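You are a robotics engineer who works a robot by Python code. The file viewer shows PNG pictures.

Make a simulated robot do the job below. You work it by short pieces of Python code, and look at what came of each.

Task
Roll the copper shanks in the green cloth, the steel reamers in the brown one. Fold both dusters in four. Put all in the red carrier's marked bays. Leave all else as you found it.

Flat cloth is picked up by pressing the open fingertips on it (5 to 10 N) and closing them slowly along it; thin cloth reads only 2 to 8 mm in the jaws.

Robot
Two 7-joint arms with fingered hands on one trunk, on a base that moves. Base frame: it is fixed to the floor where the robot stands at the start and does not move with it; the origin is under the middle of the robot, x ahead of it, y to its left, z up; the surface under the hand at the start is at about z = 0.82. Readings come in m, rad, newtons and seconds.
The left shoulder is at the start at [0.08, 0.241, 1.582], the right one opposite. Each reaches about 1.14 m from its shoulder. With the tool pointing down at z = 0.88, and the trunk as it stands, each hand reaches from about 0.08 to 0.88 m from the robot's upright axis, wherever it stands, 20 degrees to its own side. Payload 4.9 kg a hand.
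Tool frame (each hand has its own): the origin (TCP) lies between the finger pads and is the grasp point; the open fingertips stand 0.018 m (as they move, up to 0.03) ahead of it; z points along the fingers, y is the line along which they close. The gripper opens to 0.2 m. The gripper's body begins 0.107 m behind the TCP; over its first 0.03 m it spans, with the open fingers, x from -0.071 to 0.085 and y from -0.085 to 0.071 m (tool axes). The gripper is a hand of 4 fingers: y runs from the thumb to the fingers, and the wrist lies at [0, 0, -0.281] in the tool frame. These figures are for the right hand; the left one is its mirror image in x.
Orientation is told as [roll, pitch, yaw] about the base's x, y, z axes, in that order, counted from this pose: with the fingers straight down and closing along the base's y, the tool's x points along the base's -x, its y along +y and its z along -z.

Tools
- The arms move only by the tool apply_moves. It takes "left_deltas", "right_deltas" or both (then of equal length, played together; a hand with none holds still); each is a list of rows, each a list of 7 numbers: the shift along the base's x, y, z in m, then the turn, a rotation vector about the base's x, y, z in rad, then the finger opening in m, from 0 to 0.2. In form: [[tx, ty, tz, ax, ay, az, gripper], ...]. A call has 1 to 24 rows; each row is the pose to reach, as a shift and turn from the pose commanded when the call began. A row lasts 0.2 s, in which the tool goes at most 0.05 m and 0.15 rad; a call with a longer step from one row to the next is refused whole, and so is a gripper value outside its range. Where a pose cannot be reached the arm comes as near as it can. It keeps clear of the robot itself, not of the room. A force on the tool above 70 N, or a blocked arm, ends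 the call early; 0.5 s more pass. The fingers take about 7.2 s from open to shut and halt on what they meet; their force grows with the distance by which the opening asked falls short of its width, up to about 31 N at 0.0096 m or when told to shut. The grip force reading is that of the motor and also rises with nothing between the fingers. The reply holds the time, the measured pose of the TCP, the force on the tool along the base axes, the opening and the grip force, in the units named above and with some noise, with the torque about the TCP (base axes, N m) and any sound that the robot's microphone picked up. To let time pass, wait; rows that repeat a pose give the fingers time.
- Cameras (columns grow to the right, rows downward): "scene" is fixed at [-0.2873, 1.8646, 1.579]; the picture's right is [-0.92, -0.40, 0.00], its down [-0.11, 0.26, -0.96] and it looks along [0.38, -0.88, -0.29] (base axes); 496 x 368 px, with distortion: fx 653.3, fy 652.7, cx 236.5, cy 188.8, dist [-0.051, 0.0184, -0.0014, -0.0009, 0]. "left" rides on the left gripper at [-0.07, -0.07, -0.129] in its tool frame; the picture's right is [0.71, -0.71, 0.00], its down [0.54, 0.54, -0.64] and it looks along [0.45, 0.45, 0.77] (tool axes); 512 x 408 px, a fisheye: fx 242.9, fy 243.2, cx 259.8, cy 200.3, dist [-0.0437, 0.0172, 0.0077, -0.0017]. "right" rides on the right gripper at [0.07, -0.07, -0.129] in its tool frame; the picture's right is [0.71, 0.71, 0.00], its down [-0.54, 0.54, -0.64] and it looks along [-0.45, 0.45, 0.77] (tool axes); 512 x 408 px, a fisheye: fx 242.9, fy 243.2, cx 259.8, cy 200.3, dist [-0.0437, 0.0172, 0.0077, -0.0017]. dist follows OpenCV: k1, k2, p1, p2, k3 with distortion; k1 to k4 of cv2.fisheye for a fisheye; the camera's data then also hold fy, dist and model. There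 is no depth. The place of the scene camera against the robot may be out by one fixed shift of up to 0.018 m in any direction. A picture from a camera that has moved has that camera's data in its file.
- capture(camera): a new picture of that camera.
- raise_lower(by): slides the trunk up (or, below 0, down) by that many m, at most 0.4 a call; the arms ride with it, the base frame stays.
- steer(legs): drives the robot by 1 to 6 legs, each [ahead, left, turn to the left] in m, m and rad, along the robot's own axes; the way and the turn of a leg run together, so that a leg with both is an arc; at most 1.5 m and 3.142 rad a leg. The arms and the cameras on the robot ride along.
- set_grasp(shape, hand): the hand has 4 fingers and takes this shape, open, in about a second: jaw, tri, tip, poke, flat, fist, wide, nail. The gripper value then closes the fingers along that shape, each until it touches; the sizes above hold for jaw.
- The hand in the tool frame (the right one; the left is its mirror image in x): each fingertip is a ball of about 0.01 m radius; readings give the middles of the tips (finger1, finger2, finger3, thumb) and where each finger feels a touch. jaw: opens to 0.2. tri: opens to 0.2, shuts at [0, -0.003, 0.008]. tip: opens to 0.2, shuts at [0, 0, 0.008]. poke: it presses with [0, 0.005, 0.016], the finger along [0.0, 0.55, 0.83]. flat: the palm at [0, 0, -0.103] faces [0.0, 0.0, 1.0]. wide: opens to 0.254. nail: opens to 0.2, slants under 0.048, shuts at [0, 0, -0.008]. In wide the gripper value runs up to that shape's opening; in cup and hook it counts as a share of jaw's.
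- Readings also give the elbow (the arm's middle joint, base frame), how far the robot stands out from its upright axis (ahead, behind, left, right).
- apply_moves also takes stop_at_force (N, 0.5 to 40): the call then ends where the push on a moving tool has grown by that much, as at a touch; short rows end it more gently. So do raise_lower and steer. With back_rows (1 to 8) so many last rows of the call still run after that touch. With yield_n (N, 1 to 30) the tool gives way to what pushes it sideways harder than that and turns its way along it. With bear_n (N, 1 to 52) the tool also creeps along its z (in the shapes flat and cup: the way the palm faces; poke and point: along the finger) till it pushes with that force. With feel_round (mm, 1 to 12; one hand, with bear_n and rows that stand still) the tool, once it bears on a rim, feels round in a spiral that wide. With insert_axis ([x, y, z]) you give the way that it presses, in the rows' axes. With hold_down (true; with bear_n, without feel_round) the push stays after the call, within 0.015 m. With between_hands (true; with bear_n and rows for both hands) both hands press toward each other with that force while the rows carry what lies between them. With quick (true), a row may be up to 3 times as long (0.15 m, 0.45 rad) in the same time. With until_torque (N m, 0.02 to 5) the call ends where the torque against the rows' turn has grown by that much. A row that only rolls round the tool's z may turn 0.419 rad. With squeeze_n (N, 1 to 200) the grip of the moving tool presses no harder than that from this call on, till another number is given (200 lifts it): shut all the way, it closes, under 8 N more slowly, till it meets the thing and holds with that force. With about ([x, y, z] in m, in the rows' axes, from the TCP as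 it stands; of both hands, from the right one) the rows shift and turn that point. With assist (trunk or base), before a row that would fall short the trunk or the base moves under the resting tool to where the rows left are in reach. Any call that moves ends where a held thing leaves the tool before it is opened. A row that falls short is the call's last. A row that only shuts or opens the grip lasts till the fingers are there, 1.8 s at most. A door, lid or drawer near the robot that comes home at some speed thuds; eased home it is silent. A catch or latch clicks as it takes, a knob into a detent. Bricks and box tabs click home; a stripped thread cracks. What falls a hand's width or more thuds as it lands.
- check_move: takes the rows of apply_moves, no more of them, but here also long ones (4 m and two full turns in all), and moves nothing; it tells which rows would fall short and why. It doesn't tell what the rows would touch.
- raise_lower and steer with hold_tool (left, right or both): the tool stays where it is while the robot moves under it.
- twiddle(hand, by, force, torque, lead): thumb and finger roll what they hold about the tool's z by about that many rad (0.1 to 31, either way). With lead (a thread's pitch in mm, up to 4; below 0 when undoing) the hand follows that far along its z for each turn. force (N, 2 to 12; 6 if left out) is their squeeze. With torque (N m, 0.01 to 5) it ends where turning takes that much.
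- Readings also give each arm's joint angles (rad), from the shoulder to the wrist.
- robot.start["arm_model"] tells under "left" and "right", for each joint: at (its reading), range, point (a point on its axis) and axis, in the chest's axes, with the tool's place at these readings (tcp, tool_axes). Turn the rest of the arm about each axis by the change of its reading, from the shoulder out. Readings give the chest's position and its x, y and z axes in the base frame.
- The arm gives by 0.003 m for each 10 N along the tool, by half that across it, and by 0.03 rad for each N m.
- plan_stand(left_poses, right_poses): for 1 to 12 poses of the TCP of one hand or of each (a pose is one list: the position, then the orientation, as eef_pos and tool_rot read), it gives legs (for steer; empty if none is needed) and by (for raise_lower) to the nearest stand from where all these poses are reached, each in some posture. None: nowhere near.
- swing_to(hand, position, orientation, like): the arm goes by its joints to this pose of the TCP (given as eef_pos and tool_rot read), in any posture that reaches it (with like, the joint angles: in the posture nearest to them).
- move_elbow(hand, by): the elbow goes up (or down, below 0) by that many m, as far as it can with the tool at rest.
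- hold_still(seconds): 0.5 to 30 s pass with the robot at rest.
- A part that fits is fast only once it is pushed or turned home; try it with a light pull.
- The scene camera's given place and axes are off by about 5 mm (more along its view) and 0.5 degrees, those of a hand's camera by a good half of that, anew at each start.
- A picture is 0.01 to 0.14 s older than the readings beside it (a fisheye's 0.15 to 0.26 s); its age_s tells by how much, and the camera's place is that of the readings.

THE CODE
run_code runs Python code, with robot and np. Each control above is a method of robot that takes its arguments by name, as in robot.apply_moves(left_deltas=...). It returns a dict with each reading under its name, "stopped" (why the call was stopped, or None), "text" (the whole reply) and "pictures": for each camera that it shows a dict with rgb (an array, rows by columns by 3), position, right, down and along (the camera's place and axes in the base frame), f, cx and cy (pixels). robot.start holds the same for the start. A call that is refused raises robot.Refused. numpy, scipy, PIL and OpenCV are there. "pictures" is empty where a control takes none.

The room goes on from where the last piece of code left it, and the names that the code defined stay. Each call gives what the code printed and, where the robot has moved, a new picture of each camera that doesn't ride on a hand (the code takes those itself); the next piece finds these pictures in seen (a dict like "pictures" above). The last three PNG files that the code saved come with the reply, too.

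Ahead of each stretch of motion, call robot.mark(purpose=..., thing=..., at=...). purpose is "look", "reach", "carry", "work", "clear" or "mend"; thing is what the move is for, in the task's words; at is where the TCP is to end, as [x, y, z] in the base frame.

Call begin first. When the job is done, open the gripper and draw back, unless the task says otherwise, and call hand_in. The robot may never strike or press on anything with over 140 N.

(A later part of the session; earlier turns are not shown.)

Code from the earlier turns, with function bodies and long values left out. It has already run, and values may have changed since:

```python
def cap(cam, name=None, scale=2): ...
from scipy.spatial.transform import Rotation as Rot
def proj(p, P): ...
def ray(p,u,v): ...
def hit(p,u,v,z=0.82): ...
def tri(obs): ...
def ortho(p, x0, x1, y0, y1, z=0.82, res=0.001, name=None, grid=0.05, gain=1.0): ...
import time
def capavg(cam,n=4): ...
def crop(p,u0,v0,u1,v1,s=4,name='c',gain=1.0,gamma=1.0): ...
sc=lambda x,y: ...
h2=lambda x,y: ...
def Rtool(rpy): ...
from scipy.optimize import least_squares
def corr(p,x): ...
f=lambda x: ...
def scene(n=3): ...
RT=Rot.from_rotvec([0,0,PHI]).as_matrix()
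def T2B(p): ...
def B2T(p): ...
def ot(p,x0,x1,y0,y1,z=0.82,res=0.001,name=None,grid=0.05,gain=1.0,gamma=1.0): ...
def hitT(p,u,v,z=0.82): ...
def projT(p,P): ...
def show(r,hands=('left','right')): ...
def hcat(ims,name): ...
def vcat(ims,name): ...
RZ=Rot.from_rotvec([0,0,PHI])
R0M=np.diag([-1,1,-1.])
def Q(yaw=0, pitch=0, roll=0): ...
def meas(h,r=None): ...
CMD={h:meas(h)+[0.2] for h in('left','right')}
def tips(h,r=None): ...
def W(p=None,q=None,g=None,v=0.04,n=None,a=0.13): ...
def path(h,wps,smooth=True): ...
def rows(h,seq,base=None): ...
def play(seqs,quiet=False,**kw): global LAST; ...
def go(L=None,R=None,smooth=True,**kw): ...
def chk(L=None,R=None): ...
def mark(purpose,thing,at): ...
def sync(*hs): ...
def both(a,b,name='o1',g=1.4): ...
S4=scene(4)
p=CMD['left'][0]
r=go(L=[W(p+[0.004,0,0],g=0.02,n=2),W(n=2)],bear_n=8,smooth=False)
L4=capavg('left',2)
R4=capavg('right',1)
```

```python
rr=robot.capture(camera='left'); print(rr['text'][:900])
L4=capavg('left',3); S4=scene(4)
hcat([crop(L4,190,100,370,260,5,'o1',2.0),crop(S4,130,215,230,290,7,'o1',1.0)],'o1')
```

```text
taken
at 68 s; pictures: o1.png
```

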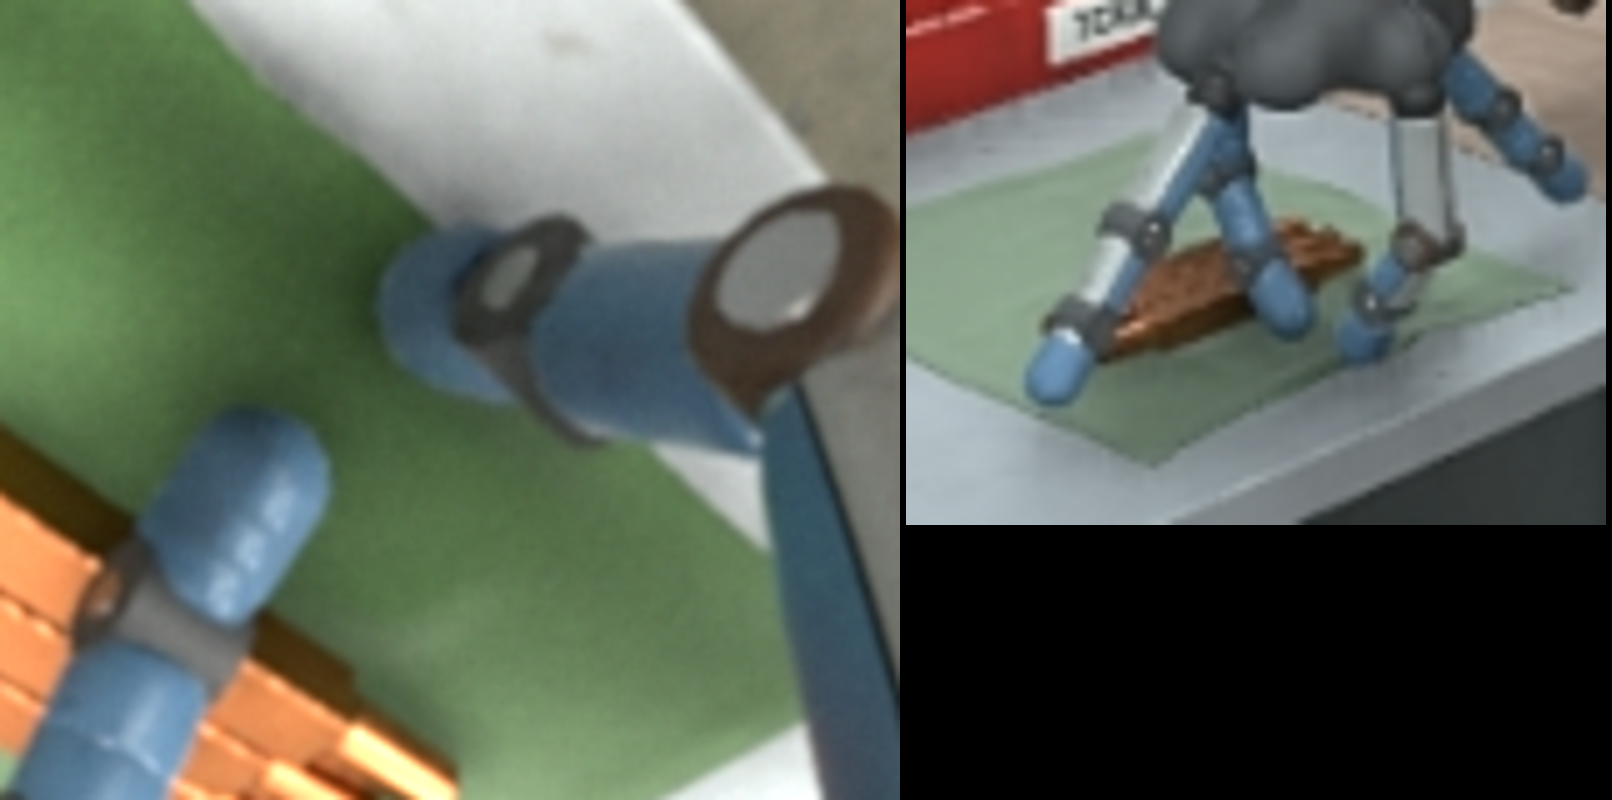

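```python
CMD['left'][2]=0.02
mark('reach','green cloth',[0.396,0.539,0.845])
r=robot.set_grasp(shape='tip',hand='right'); LAST=r; CMD['right'][2]=0.2; sync()
Lw=[W([0.413,0.46,0.868],g=0.03,v=0.012),W([0.396,0.539,0.868],Q(-180),n=13),W([0.396,0.539,0.847],v=0.006)]
Rw=[W([0.40,0.31,0.885],Q(0),0.03,n=23)]
chk(Lw,Rw)
chk(Lw+[W([0.396,0.53,0.85],Q(-180,0,-22),0.0)],Rw+[W(),W(),W([0.392,0.365,0.84])])
```

```text
right hand would fall short: row 1, 2, 3 (row 1: the arm would meet the robot's body; short by 0.058 m and 0.262 rad; another posture of the arm reaches the last pose; with assist the robot looks for a place from which the rows are in reach)
left fingertips at the last pose, as now bent (base frame): [[0.402, 0.438, 0.856], [0.535, 0.373, 0.835], [0.681, 0.349, 0.856], [0.548, 0.412, 0.834]]
right fingertips at the last pose, as now bent (base frame): [[0.338, 0.218, 0.896], [0.509, 0.277, 0.877], [0.612, 0.13, 0.896], [0.442, 0.069, 0.877]]
right hand would fall short: row 1, 2, 3, 4 (row 1: the arm would meet the robot's body; short by 0.058 m and 0.262 rad; another posture of the arm reaches the last pose; with assist the robot looks for a place from which the rows are in reach)
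left fingertips at the last pose, as now bent (base frame): [[0.401, 0.434, 0.858], [0.532, 0.363, 0.847], [0.679, 0.345, 0.858], [0.543, 0.399, 0.83]]
right fingertips at the last pose, as now bent (base frame): [[0.347, 0.272, 0.851], [0.518, 0.332, 0.832], [0.621, 0.185, 0.851], [0.451, 0.124, 0.832]]
at 69 s; pictures: scene
```

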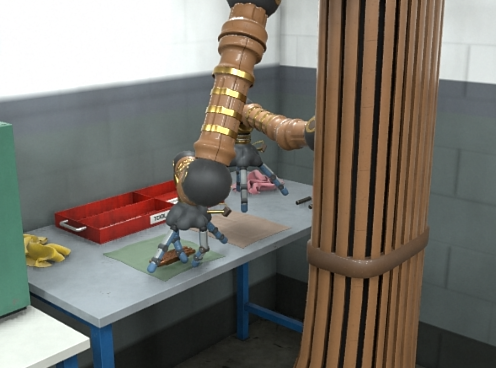

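```python
AM=robot.start['arm_model']
def fk(h,q,r=None):
    r=r or LAST; m=AM[h]; R=np.eye(3); t=np.zeros(3); pts=[]
    for i in range(7):
        a=np.array(m['axis'][i]); a=a/np.linalg.norm(a); p=np.array(m['point'][i]); Ri=Rot.from_rotvec(a*(q[i]-m['at'][i])).as_matrix()
        pts.append(R@p+t)
        t=t+R@(p-Ri@p); R=R@Ri
    C=np.array(r['chest axes']); c=np.array(r['chest position'])
    C=C if abs(C[0,1]+np.sin(r['robot x, y, heading'][2]))<0.1 and False else C
    Cm=C.T if np.linalg.norm(C[0,:2]-[np.cos(r['robot x, y, heading'][2]),np.sin(r['robot x, y, heading'][2])])<0.05 else C
    P=B2T(Cm@(R@np.array(m['tcp'])+t)+c); A=RT.T@Cm@R@np.array(m['tool_axes'])
    return P,Rot.from_matrix(A@R0M),[B2T(Cm@p+c) for p in pts]
for h in('left','right'):
    P,q,pts=fk(h,LAST[h+'_joint angles']); m=meas(h); print(h,(P-m[0]).round(4),(q*m[1].inv()).magnitude(),pts[1].round(3),pts[3].round(3),B2T(LAST[h+'_elbow']).round(3))
def ik(h,p,q,elb,q0=None,w=0.02):
    lo,hi=np.array(AM[h]['range']).T
    def f(x):
        P,qq,pts=fk(h,x); return np.r_[(P-p)*10,(qq*q.inv()).as_rotvec()*3,(pts[3]-elb)*w*10]
    s=least_squares(f,np.clip(q0 if q0 is not None else AM[h]['at'],lo+0.06,hi-0.06),bounds=(lo+0.05,hi-0.05))
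    P,qq,pts=fk(h,s.x); return s.x,np.linalg.norm(P-p),(qq*q.inv()).magnitude(),pts[3]
for p in([0.40,0.31,0.885],[0.392,0.365,0.84],[0.65,0.35,0.84]):
  for e in([0.1,-0.3,1.25],[0.15,-0.1,1.15],[0.1,0.1,1.1]):
    x,ep,er,el=ik('right',np.array(p),Q(0),np.array(e)); print(p,x.round(2),round(ep,4),round(er,3),el.round(2))
```

```text
left [-0.0024  0.0017  0.0012] 0.009350587430409583 [0.136 0.493 1.58 ] [0.092 0.704 1.186] [0.095 0.7   1.188]
right [-0.0033  0.0033  0.0018] 0.013045884750388483 [0.135 0.012 1.582] [0.07  0.282 1.23 ] [0.072 0.276 1.229]
[0.4, 0.31, 0.885] [ 0.99  0.32 -2.12  1.88  0.27 -1.7  -0.38] 0.0001 0.0 [ 0.23 -0.07  1.15]
[0.4, 0.31, 0.885] [ 1.29  0.21 -2.3   1.88  0.15 -1.72 -0.52] 0.0 0.0 [ 0.18 -0.05  1.14]
[0.4, 0.31, 0.885] [ 1.56  0.16 -2.52  1.88  0.09 -1.73 -0.6 ] 0.0001 0.0 [ 0.16 -0.03  1.14]
[0.392, 0.365, 0.84] [ 0.69  0.24 -1.88  1.69  0.22 -1.6  -0.36] 0.0001 0.0 [ 0.23 -0.02  1.15]
[0.392, 0.365, 0.84] [ 0.85  0.15 -1.95  1.69  0.13 -1.62 -0.46] 0.0 0.0 [ 0.2  -0.    1.14]
[0.392, 0.365, 0.84] [ 1.53  0.06 -2.52  1.69  0.03 -1.63 -0.58] 0.0 0.0 [0.16 0.02 1.13]
[0.65, 0.35, 0.84] [-0.    0.52 -1.    1.15  0.43 -1.45 -0.68] 0.0002 0.001 [0.38 0.05 1.21]
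[0.65, 0.35, 0.84] [-0.25  0.41 -0.53  1.15  0.2  -1.5  -0.84] 0.0001 0.0 [0.34 0.08 1.19]
[0.65, 0.35, 0.84] [-0.92  0.41  0.52  1.15 -0.2  -1.5  -1.12] 0.0001 0.0 [0.28 0.17 1.19]
at 69 s; pictures: none, as the robot has not moved
```

```python
r=go(L=[W([0.413,0.46,0.868],g=0.03,v=0.012),W([0.396,0.539,0.866],Q(-180),n=14),W([0.396,0.539,0.847],v=0.004)],R=[W(g=0.03,n=22)])
def preview(h,q1,n=10):
    q0=np.array(LAST[h+'_joint angles']); ft=np.array(LAST[h+'_fingertips'])
    for t in np.linspace(0,1,n+1):
        P,q,pts=fk(h,q0+(q1-q0)*t); T=P+ft@(q.as_matrix()@R0M).T
        print(round(t,2),P.round(3),'low',T[:,2].min().round(3),'elb',pts[3].round(2))
x,ep,er,el=ik('right',np.array([0.395,0.30,0.89]),Q(0),np.array([0.2,-0.2,1.2]),q0=[0.9,0.35,-2.0,1.88,0.3,-1.7,-0.35]); print(x.round(2)); preview('right',x)
L4=capavg('left',1)
hcat([crop(L4,56,0,456,330,2,'o1',1.4),ot(L4,0.34,0.56,0.30,0.60,z=0.822,res=0.0004,grid=0.02,gain=1.4)],'o1')
```

```text
!! off left [ 0.0003  0.0004 -0.004 ]
["left joints allow a turn about the tool's z of: [2.618, -4.712]", "right joints allow a turn about the tool's z of: [6.109, 0.0]"]
t 73.6 stopped: None
left T [0.3963 0.5394 0.843 ] rpy [ 3.0e-01 -1.0e-01  1.8e+02] F [-1.   0.5 -0.3] gap 0.0299 gf 0.1 elb [0.14 0.82 1.28] q [-1.5, -0.92, 0.64, 2.03, 0.53, -1.26, -0.67]
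right T [0.4702 0.1498 0.9503] rpy [-0.2 -0.2 45. ] F [-1.5  0.1 -0.1] gap 0.038 gf 9.9 elb [0.07 0.28 1.23] q [1.2, -0.72, -1.02, 2.1, -0.59, -1.66, -2.73]
[ 0.95  0.39 -2.14  1.92  0.32 -1.68 -0.31]
0.0 [0.466 0.154 0.952] low 0.946 elb [0.07 0.28 1.23]
0.1 [0.518 0.175 0.971] low 0.964 elb [0.08 0.25 1.2 ]
0.2 [0.555 0.205 0.99 ] low 0.974 elb [0.09 0.21 1.18]
0.3 [0.576 0.241 1.005] low 0.978 elb [0.11 0.17 1.16]
0.4 [0.581 0.278 1.013] low 0.98 elb [0.12 0.13 1.15]
0.5 [0.572 0.312 1.012] low 0.977 elb [0.14 0.09 1.14]
0.6 [0.55  0.338 1.002] low 0.971 elb [0.16 0.06 1.14]
0.7 [0.517 0.353 0.982] low 0.959 elb [0.18 0.02 1.14]
0.8 [0.479 0.353 0.955] low 0.943 elb [ 0.2  -0.02  1.14]
0.9 [0.437 0.336 0.924] low 0.916 elb [ 0.23 -0.06  1.15]
1.0 [0.395 0.3   0.89 ] low 0.885 elb [ 0.25 -0.09  1.16]
at 74 s; pictures: scene, o1.png
```

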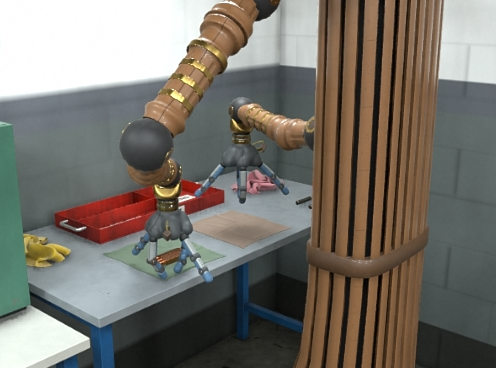

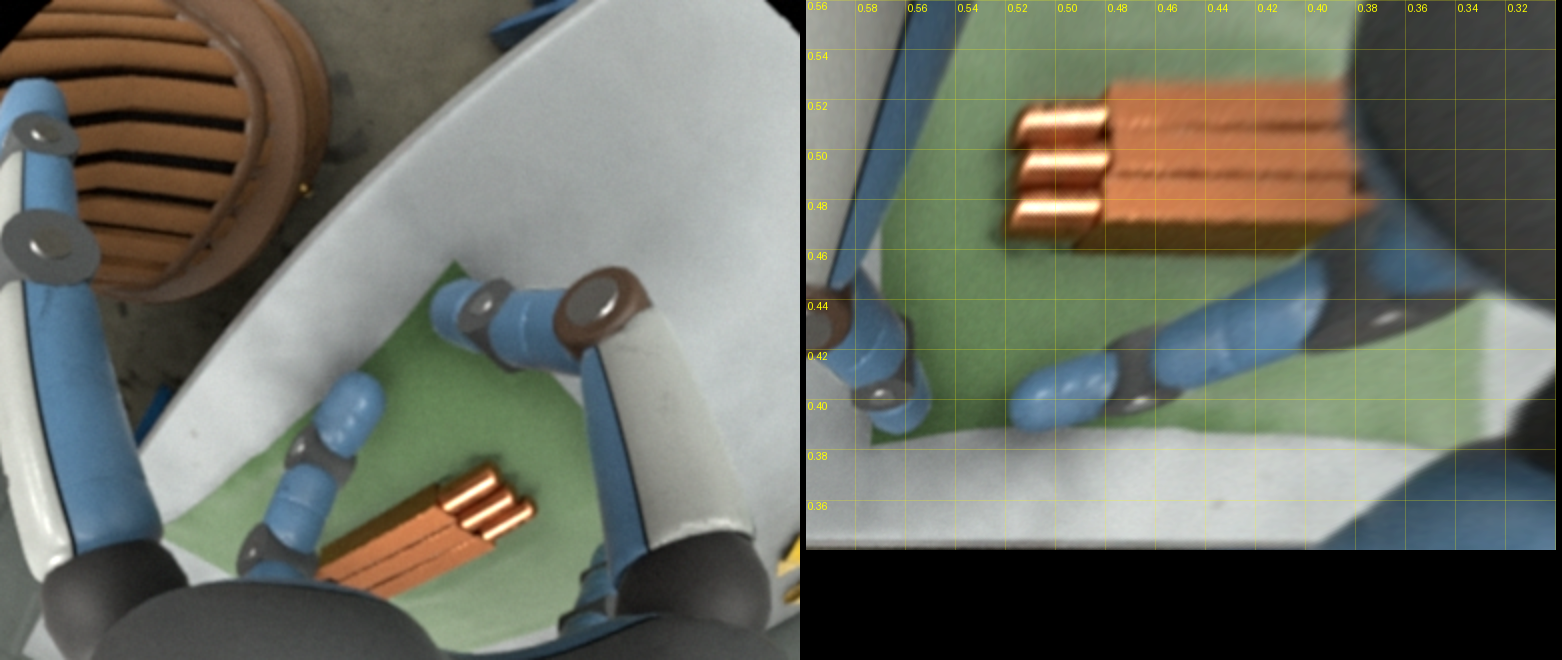

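```python
def swing(h,p,q,like):
    global LAST
    r=robot.swing_to(hand=h,position=T2B(p).tolist(),orientation=(RZ*q).as_euler('xyz').tolist(),like=list(map(float,like))); LAST=r; sync(h); show(r,[h]); return r
mark('reach','green cloth',[0.395,0.28,0.89])
r=swing('right',[0.395,0.28,0.89],Q(0),x)
sync('left')
mark('reach','green cloth',[0.395,0.542,0.84])
r=go(L=[W([0.395,0.542,0.8425]),W(n=5)],bear_n=8,smooth=False)
print(tips('left').round(4),r.get('left_touch'))
r=go(L=[W(g=0.0),W(n=3)],bear_n=8,smooth=False)
print(tips('left').round(4),r.get('left_touch'))
time.sleep(1.0)
L4=capavg('left',1); R4=capavg('right',1)
both(L4,R4,g=1.6)
```

```text
t 78.6 stopped: None
right T [0.3953 0.2802 0.8899] rpy [-0.1  0.   0.2] F [-0.8  1.2  1.5] gap 0.0293 gf 0.1 elb [ 0.27 -0.12  1.17] q [0.94, 0.46, -2.16, 1.94, 0.38, -1.67, -0.26]
["left joints allow a turn about the tool's z of: [2.618, -4.712]"]
t 80.3 stopped: None
left T [0.3957 0.5413 0.8396] rpy [  0.2   0.  180. ] F [-1.3 -0.1  7.7] gap 0.0307 gf 0.1 elb [0.14 0.82 1.28] q [-1.49, -0.92, 0.64, 2.02, 0.52, -1.25, -0.68]
[[0.2498 0.5415 0.852 ]
 [0.3958 0.5173 0.8322]
 [0.5417 0.5413 0.8522]
 [0.3954 0.5653 0.8318]] None
["left joints allow a turn about the tool's z of: [2.618, -4.712]"]
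t 82.8 stopped: None
left T [0.3951 0.5404 0.8387] rpy [  0.4   0.  180. ] F [-0.2  0.8  7.4] gap 0.0043 gf 31.0 elb [0.14 0.82 1.28] q [-1.49, -0.92, 0.64, 2.02, 0.53, -1.24, -0.68]
[[0.2718 0.5404 0.8353]
 [0.3962 0.532  0.8314]
 [0.5115 0.5401 0.8339]
 [0.3947 0.5507 0.8323]] None
at 83 s; pictures: scene, o1.png
```

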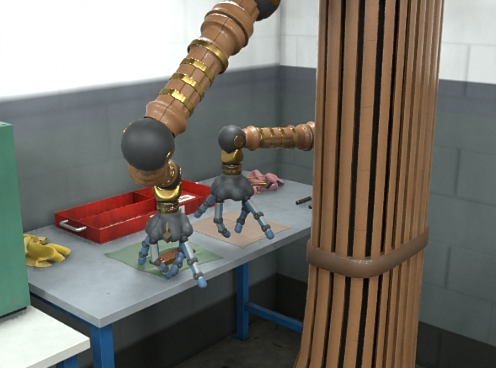

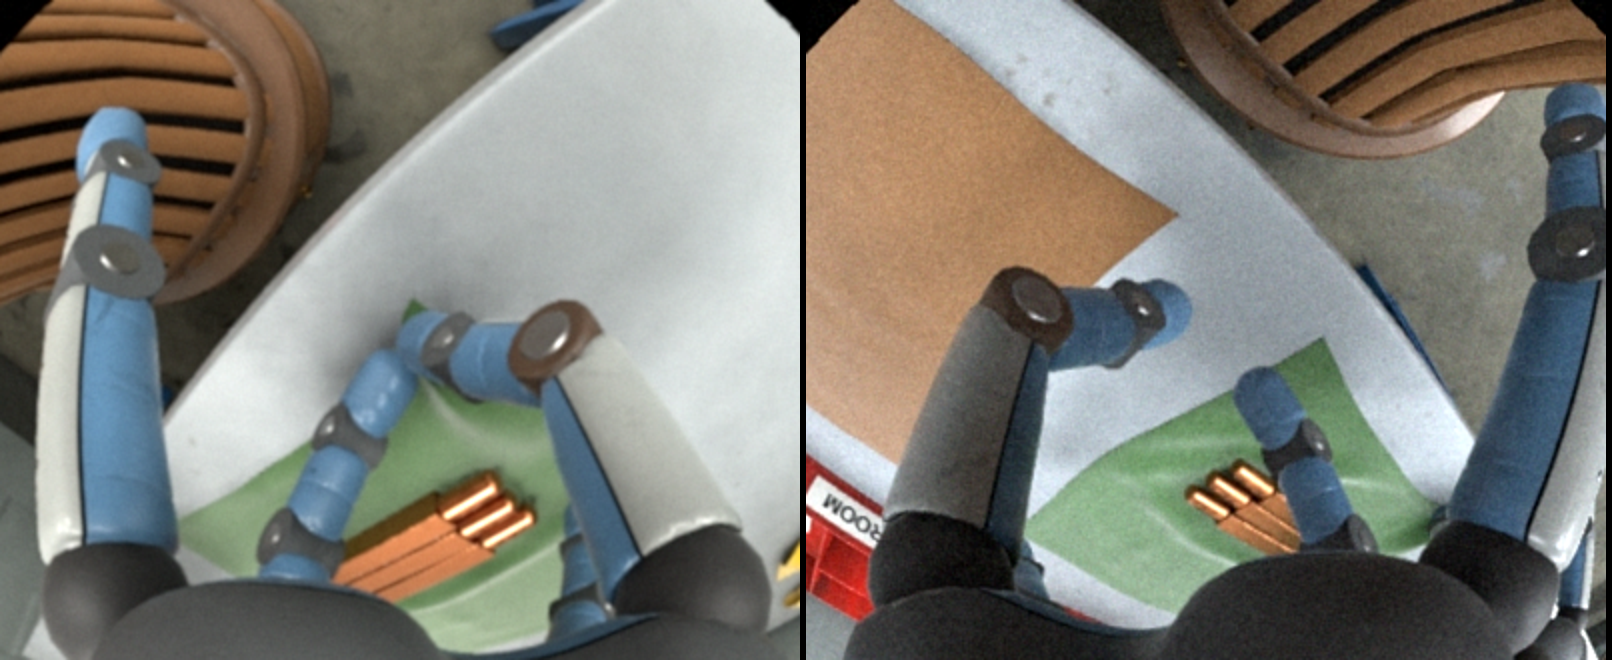

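```python
L4=capavg('left',2); R4=capavg('right',2); S4=scene(4)
hcat([ot(L4,0.34,0.70,0.28,0.62,z=0.823,res=0.0005,grid=0.05,gain=1.5),ot(R4,0.34,0.70,0.28,0.62,z=0.823,res=0.0005,grid=0.05,gain=1.4)],'o1')
hcat([crop(L4,200,110,360,270,5,'o2',2.0),crop(S4,100,215,230,295,6,'o2',1.0)],'o2')
```

```text
at 83 s; pictures: o1.png, o2.png
```

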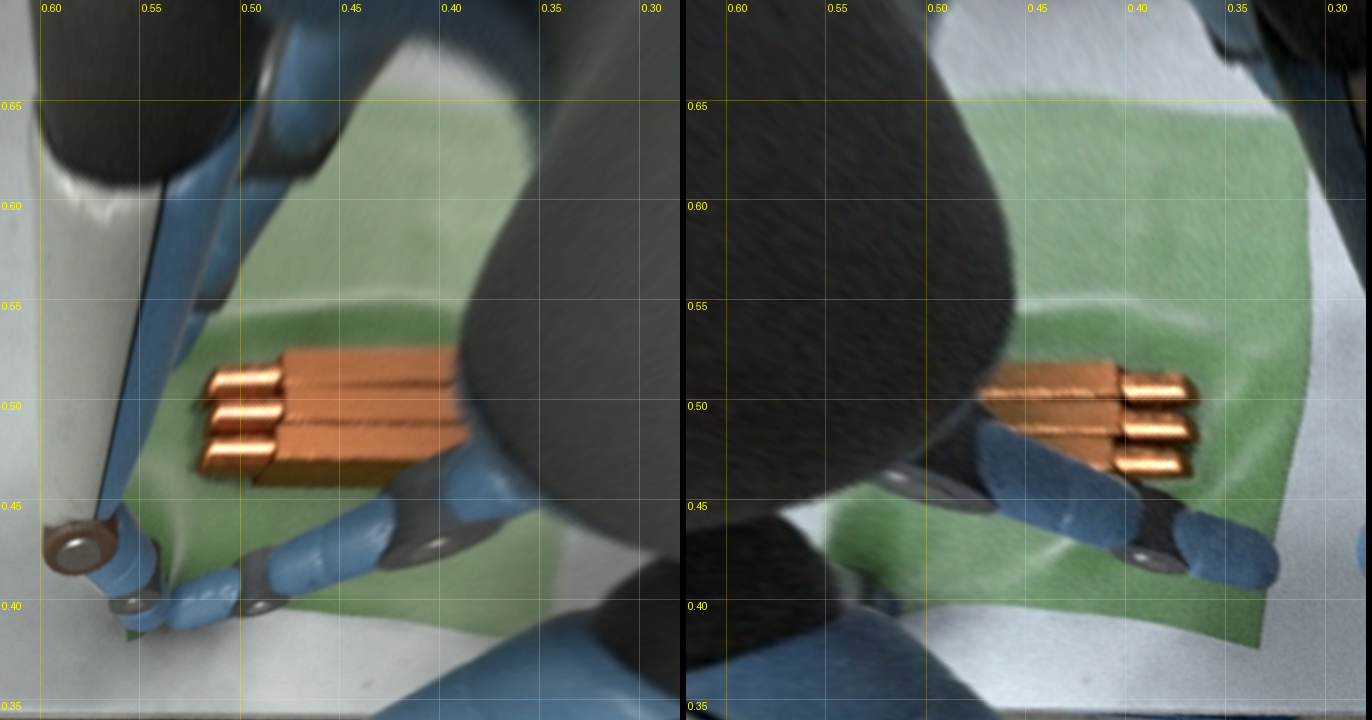

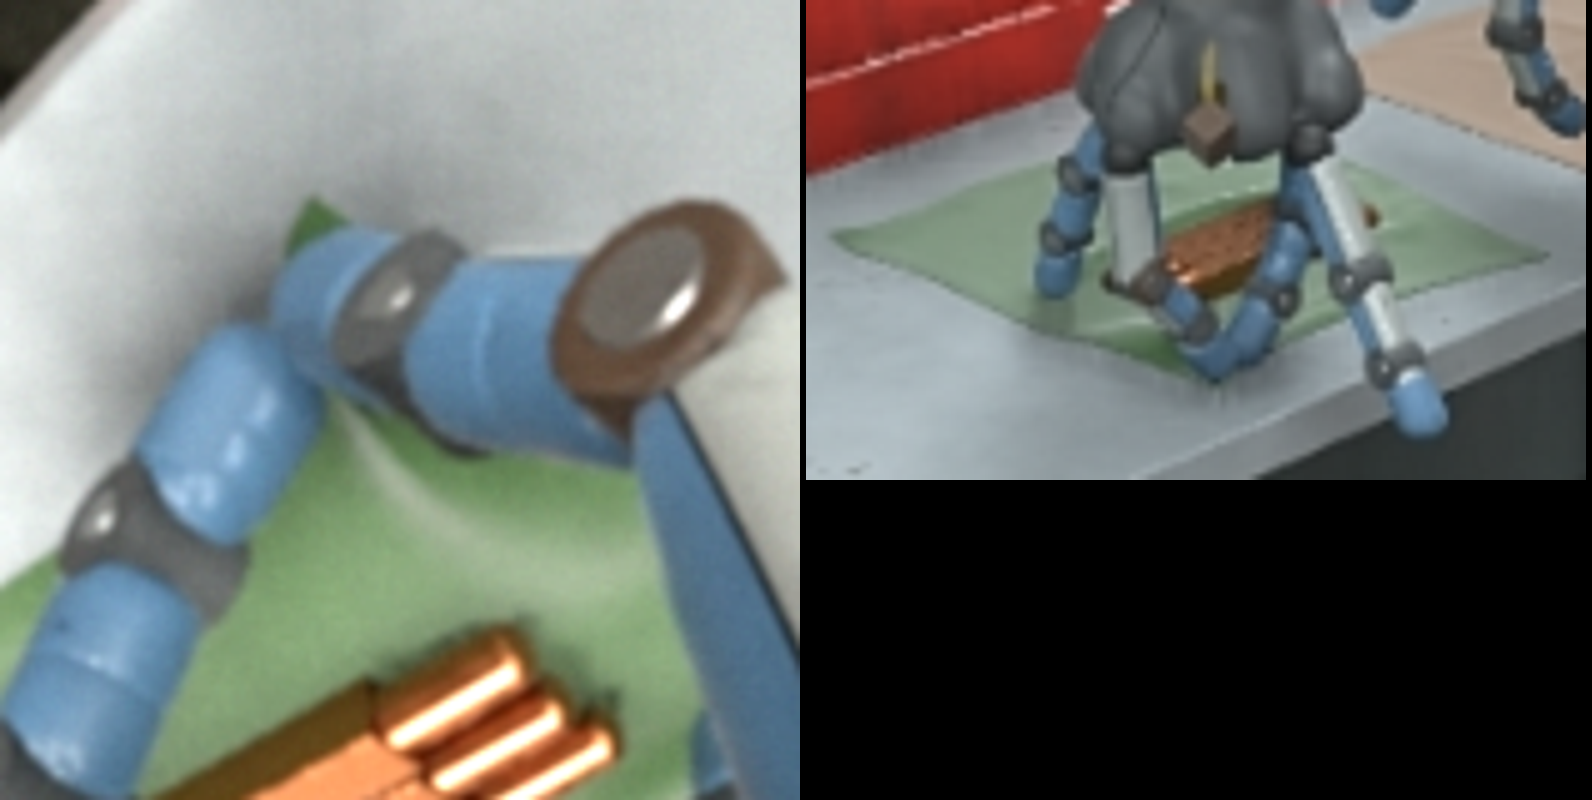

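```python
sync()
Lw=[W([0.396,0.538,0.85],Q(-180,-6,-6),n=3),W([0.398,0.527,0.853],Q(-180,-8,-25),n=4)]
Rw=[W(n=2),W([0.394,0.355,0.865],Q(-13,-8),0.03,n=5),W([0.3945,0.363,0.845],n=4)]
chk(Lw,Rw)
mark('reach','green cloth',[0.3945,0.363,0.845])
r=go(Lw,Rw)
print(tips('right').round(4)); print(tips('left').round(4))
L4=capavg('left',1); R4=capavg('right',1)
both(L4,R4,g=1.6)
ot(R4,0.34,0.56,0.28,0.58,z=0.822,res=0.0004,grid=0.02,gain=1.4,name='o2')
```

```text
every row is in reach
left fingertips at the last pose, as now bent (base frame): [[0.422, 0.414, 0.83], [0.538, 0.371, 0.848], [0.651, 0.348, 0.862], [0.543, 0.388, 0.841]]
right fingertips at the last pose, as now bent (base frame): [[0.36, 0.301, 0.838], [0.499, 0.246, 0.838], [0.608, 0.152, 0.878], [0.474, 0.204, 0.836]]
["left joints allow a turn about the tool's z of: [2.094, -4.887]", "right joints allow a turn about the tool's z of: [3.142, -4.189]"]
t 85.4 stopped: None
left T [0.3977 0.5285 0.8502] rpy [ 25.2   7.8 181.9] F [-1.1 -1.5 -1.1] gap 0.0035 gf 31.2 elb [0.04 0.83 1.3 ] q [-1.23, -0.98, 0.63, 1.96, 0.95, -0.82, -1.2]
right T [0.3942 0.3633 0.845 ] rpy [  1.9  -7.9 -13.4] F [-1.3 -0.5  1.1] gap 0.0293 gf 0.1 elb [ 0.22 -0.03  1.14] q [0.82, 0.24, -2.07, 1.74, 0.07, -1.58, -0.07]
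[[0.2513 0.397  0.8376]
 [0.4003 0.3868 0.8383]
 [0.533  0.33   0.8776]
 [0.3905 0.3385 0.8365]]
[[0.2759 0.5228 0.8293]
 [0.4009 0.5184 0.8476]
 [0.5123 0.5294 0.8597]
 [0.3995 0.5346 0.8396]]
at 85 s; pictures: scene, o1.png, o2.png
```

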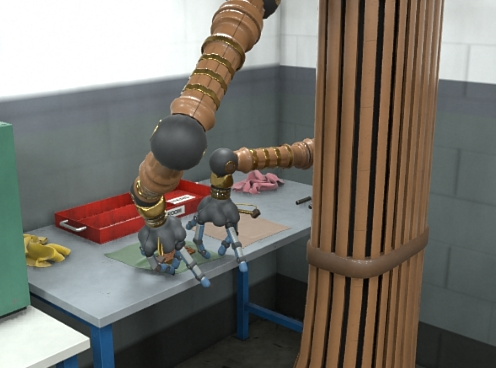

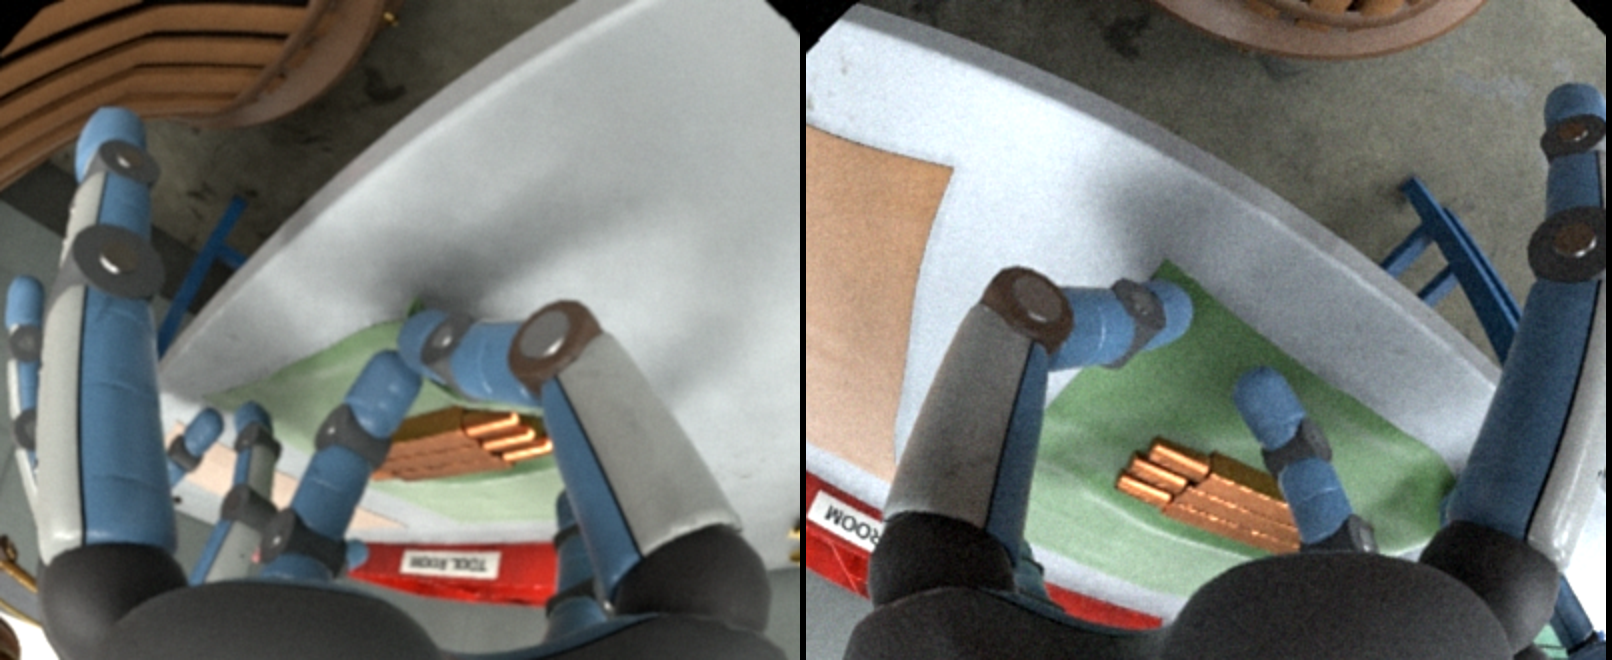

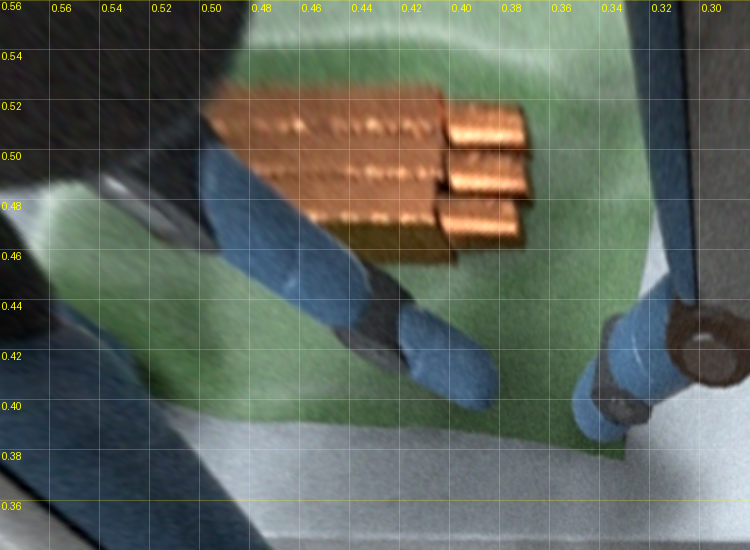

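```python
def Qy(yaw,lean=0,side=0): return Rot.from_rotvec([0,0,np.radians(yaw)])*Rot.from_rotvec([0,np.radians(lean),0])*Rot.from_rotvec([np.radians(side),0,0])
def pinch(h,p=None,q=None,f=8,**kw):
    k='L' if h=='left' else 'R'
    r=go(**{k:[W(p,q),W(n=5)]},bear_n=f,smooth=False,quiet=True)
    print('pressed',meas(h)[0].round(4),B2T(r[h+'_wrist_force']).round(1),tips(h)[[1,3]].round(4).tolist(),r.get(h+'_touch'))
    r=go(**{k:[W(g=0.0),W(n=2)]},bear_n=f,smooth=False,**kw)
    print(tips(h).round(4).tolist(),r.get(h+'_touch'))
    return r
sync('right')
r=pinch('right',[0.3935,0.361,0.8425],Qy(-13,-8))
L4=capavg('left',1); R4=capavg('right',1)
both(L4,R4,g=1.6)
```

```text
["right joints allow a turn about the tool's z of: [3.142, -4.189]"]
pressed [0.3936 0.3605 0.8396] [-0.7 -0.3  7.6] [[0.4, 0.3841, 0.833], [0.3886, 0.3366, 0.8323]] None
["right joints allow a turn about the tool's z of: [3.142, -4.189]"]
t 89.4 stopped: None
right T [0.3942 0.3607 0.8397] rpy [  0.3  -7.9 -13.2] F [0.3 0.9 7. ] gap 0.002 gf 15.0 elb [ 0.22 -0.03  1.14] q [0.8, 0.22, -2.04, 1.72, 0.06, -1.6, -0.09]
[[0.2736, 0.3881, 0.8206], [0.3979, 0.3692, 0.8312], [0.514, 0.3331, 0.8548], [0.3935, 0.3521, 0.8328]] None
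at 89 s; pictures: scene, o1.png
```

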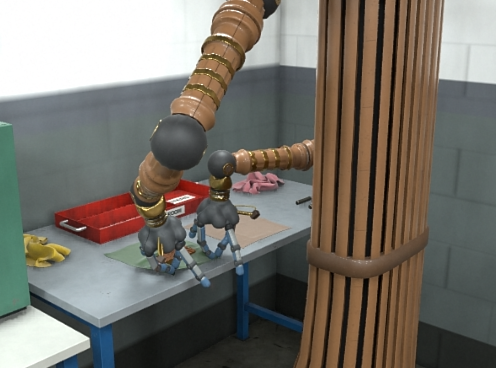

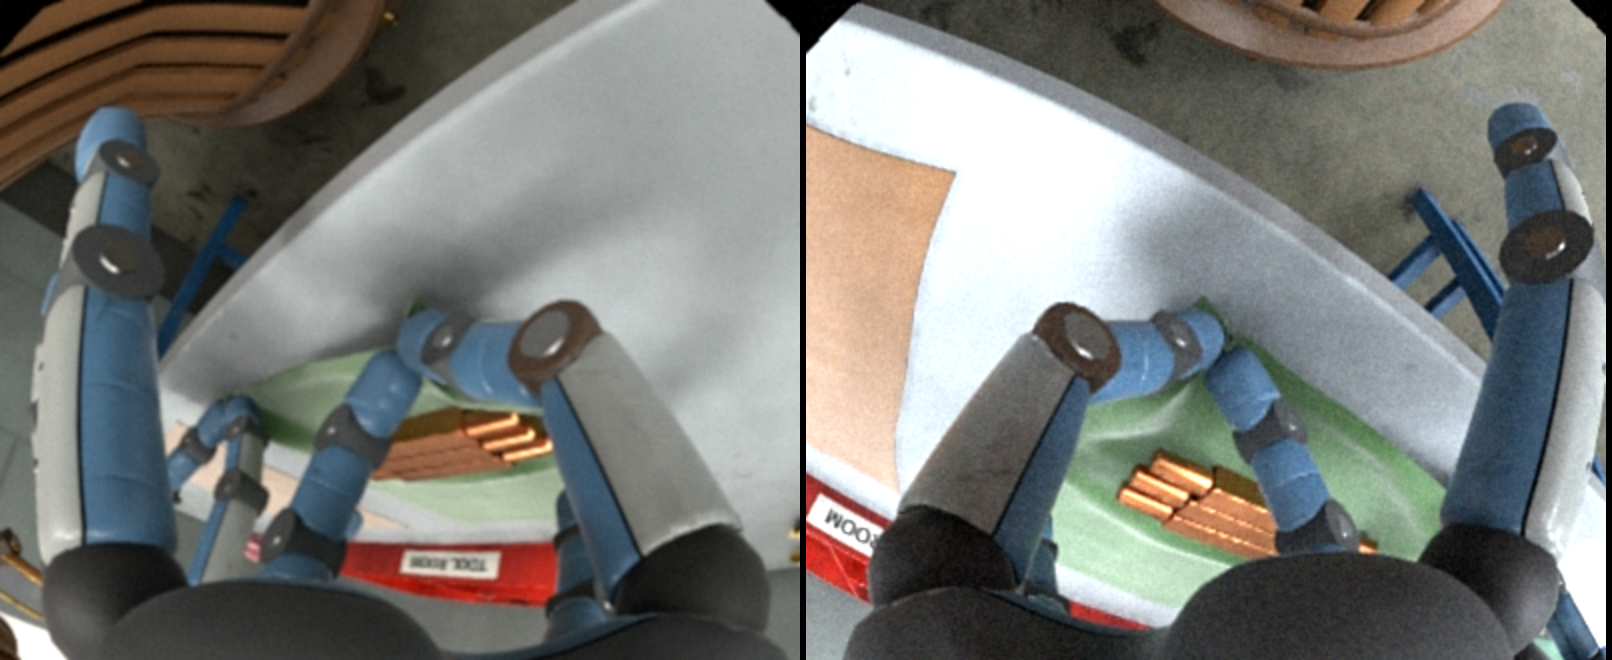

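```python
sync()
arc=[(0.408,0.865),(0.43,0.884),(0.46,0.892),(0.485,0.885),(0.502,0.867),(0.506,0.857)]
Lw=[W([u,0.533,z],Q(-180,-6+min(i,3)*2,-22+min(i,3)*2),n=2) for i,(u,z) in enumerate(arc)]
Rw=[W([u,0.357,z],Q(-10+min(i,3)*3.3,-6+min(i,3)*2,3+min(i,3)*3),n=2) for i,(u,z) in enumerate(arc)]
chk(Lw,Rw)
mark('work','green cloth',[0.506,0.533,0.857])
r=go(Lw,Rw)
L4=capavg('left',1); R4=capavg('right',1)
both(L4,R4,g=1.6)
```

```text
every row is in reach
left fingertips at the last pose, as now bent (base frame): [[0.526, 0.391, 0.853], [0.643, 0.344, 0.852], [0.753, 0.316, 0.85], [0.647, 0.361, 0.848]]
right fingertips at the last pose, as now bent (base frame): [[0.471, 0.224, 0.852], [0.595, 0.197, 0.848], [0.709, 0.149, 0.852], [0.588, 0.179, 0.845]]
["left joints allow a turn about the tool's z of: [2.094, -4.712]", "right joints allow a turn about the tool's z of: [3.84, -3.665]"]
t 92.2 stopped: None
left T [0.5062 0.5326 0.8571] rpy [1.590e+01 1.000e-01 1.799e+02] F [-1.3 -0.7 -0.8] gap 0.0035 gf 30.3 elb [0.15 0.79 1.25] q [-1.51, -0.8, 0.96, 1.83, 0.9, -1.21, -1.09]
right T [0.5058 0.3574 0.8534] rpy [11.7 -0.1  0.3] F [-2.1 -0.4  2.1] gap 0.0017 gf 15.1 elb [ 0.27 -0.04  1.15] q [0.66, 0.31, -1.65, 1.63, 0.42, -1.43, -0.57]
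at 92 s; pictures: scene, o1.png
```

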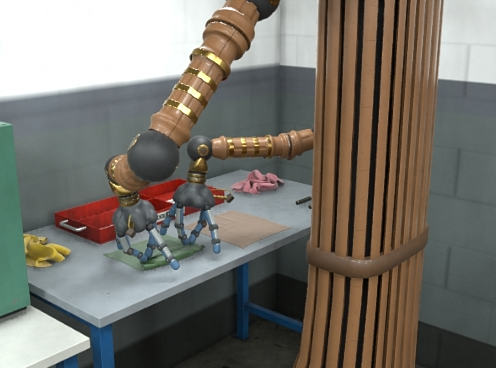

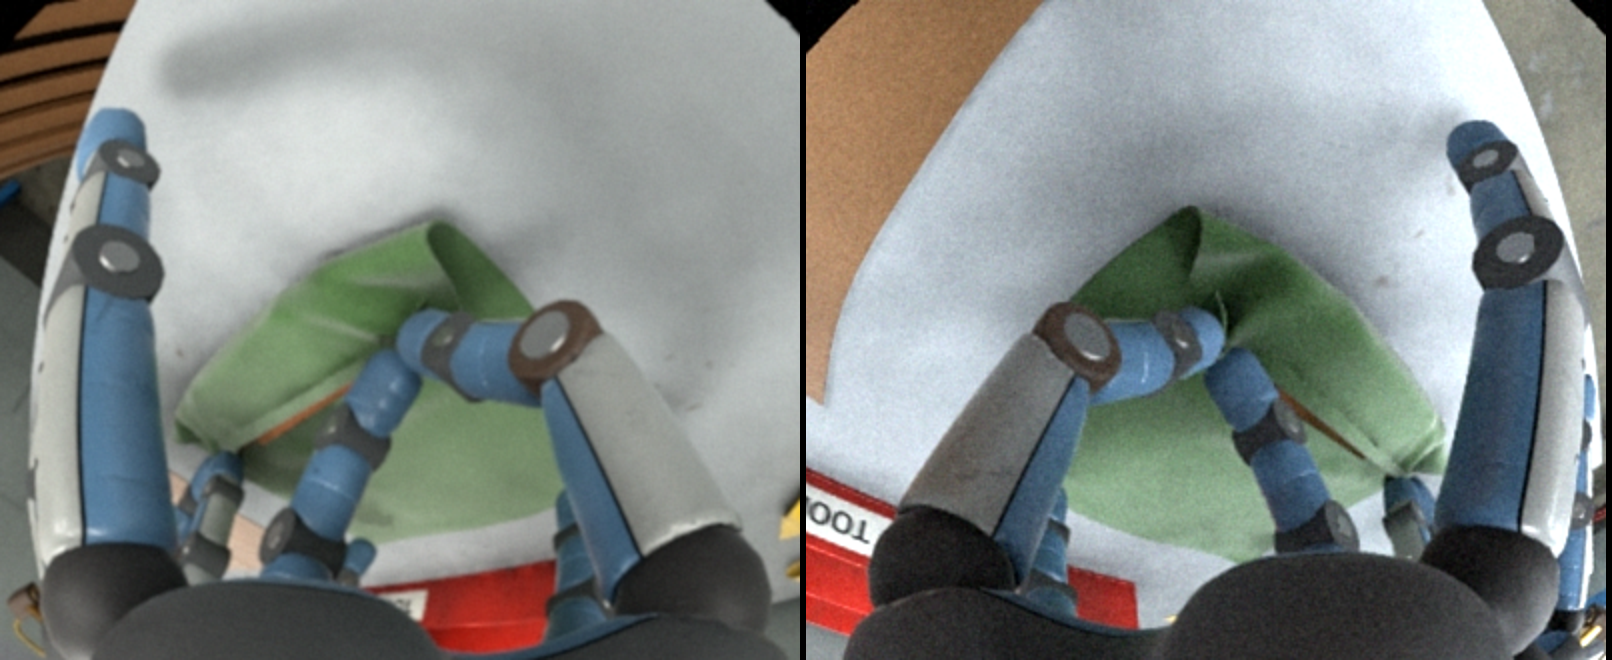

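```python
L4=capavg('left',2); R4=capavg('right',2)
hcat([ot(L4,0.40,0.68,0.29,0.60,z=0.838,res=0.0004,grid=0.02,gain=1.6),ot(R4,0.40,0.68,0.29,0.60,z=0.838,res=0.0004,grid=0.02,gain=1.5)],'o1')
```

```text
at 92 s; pictures: o1.png
```

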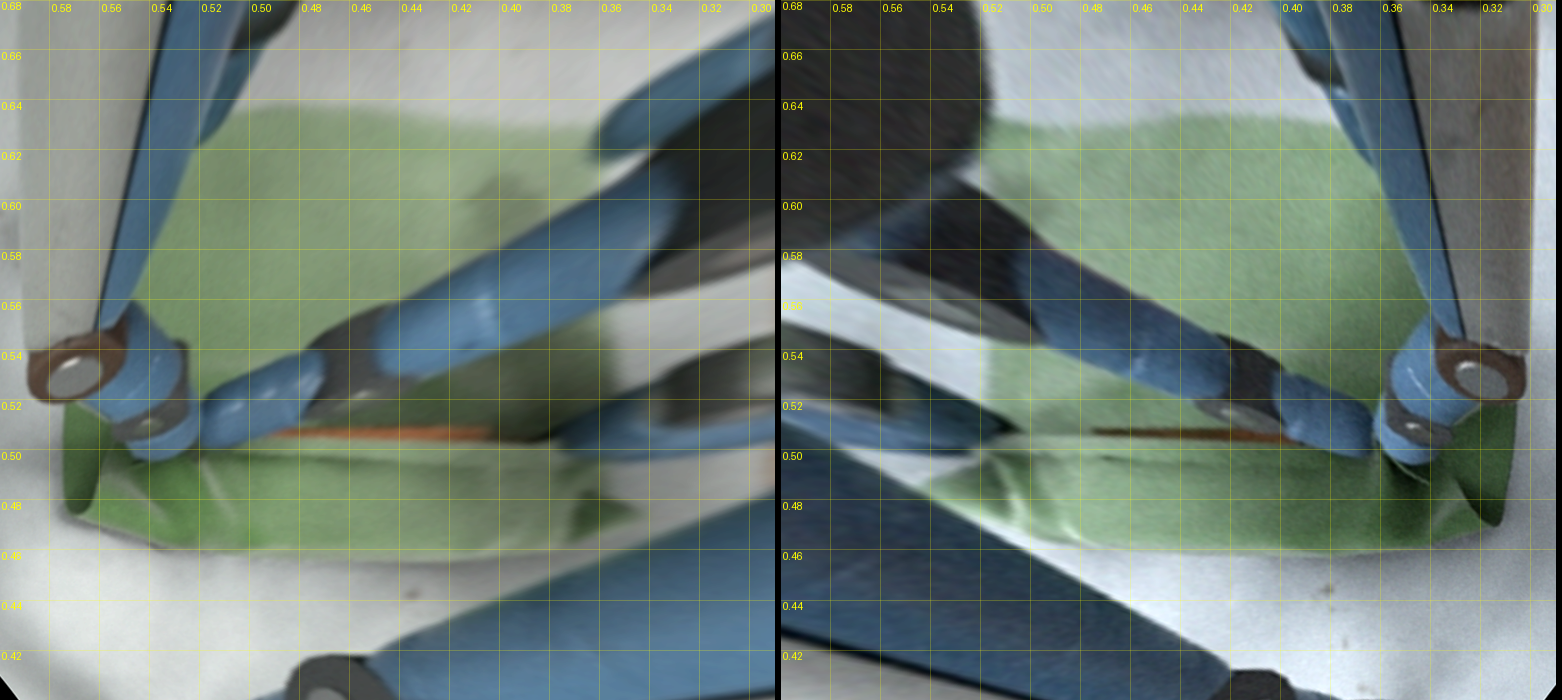

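```python
sync()
r=go(L=[W([0.515,0.536,0.852],n=3)],R=[W([0.515,0.354,0.850],n=3)],quiet=True)
mark('clear','green cloth',[0.60,0.60,0.93])
r=go(L=[W(g=0.03,n=1)],R=[W(g=0.03,n=1)],smooth=False,quiet=True)
r=go(L=[W([0.522,0.55,0.88],g=0.04,v=0.012),W([0.58,0.60,0.93],Q(-180),0.06,n=5)],R=[W([0.522,0.34,0.88],g=0.04,v=0.012),W([0.58,0.28,0.93],Q(0),0.06,n=5)])
L4=capavg('left',1); R4=capavg('right',1)
both(L4,R4,g=1.5)
hcat([ot(L4,0.40,0.70,0.28,0.60,z=0.823,res=0.0004,grid=0.02,gain=1.6),ot(R4,0.40,0.70,0.28,0.60,z=0.823,res=0.0004,grid=0.02,gain=1.5)],'o2')
```

```text
["left joints allow a turn about the tool's z of: [2.094, -4.712]", "right joints allow a turn about the tool's z of: [3.84, -3.491]"]
["left joints allow a turn about the tool's z of: [2.094, -4.712]", "right joints allow a turn about the tool's z of: [3.84, -3.491]"]
["left joints allow a turn about the tool's z of: [2.094, -4.712]", "right joints allow a turn about the tool's z of: [3.84, -3.142]"]
t 97.3 stopped: None
left T [0.5797 0.6001 0.93  ] rpy [-1.0e-01 -1.0e-01  1.8e+02] F [-2.1  1.1  0.4] gap 0.0594 gf 0.1 elb [0.21 0.79 1.26] q [-1.68, -0.79, 1.23, 1.86, 0.73, -1.54, -1.02]
right T [0.5798 0.28   0.9312] rpy [ 0.2  0.1 -0.1] F [-0.4  0.5 -0.1] gap 0.0592 gf 0.1 elb [ 0.35 -0.07  1.19] q [0.52, 0.5, -1.48, 1.69, 0.5, -1.71, -0.54]
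at 97 s; pictures: scene, o1.png, o2.png
```

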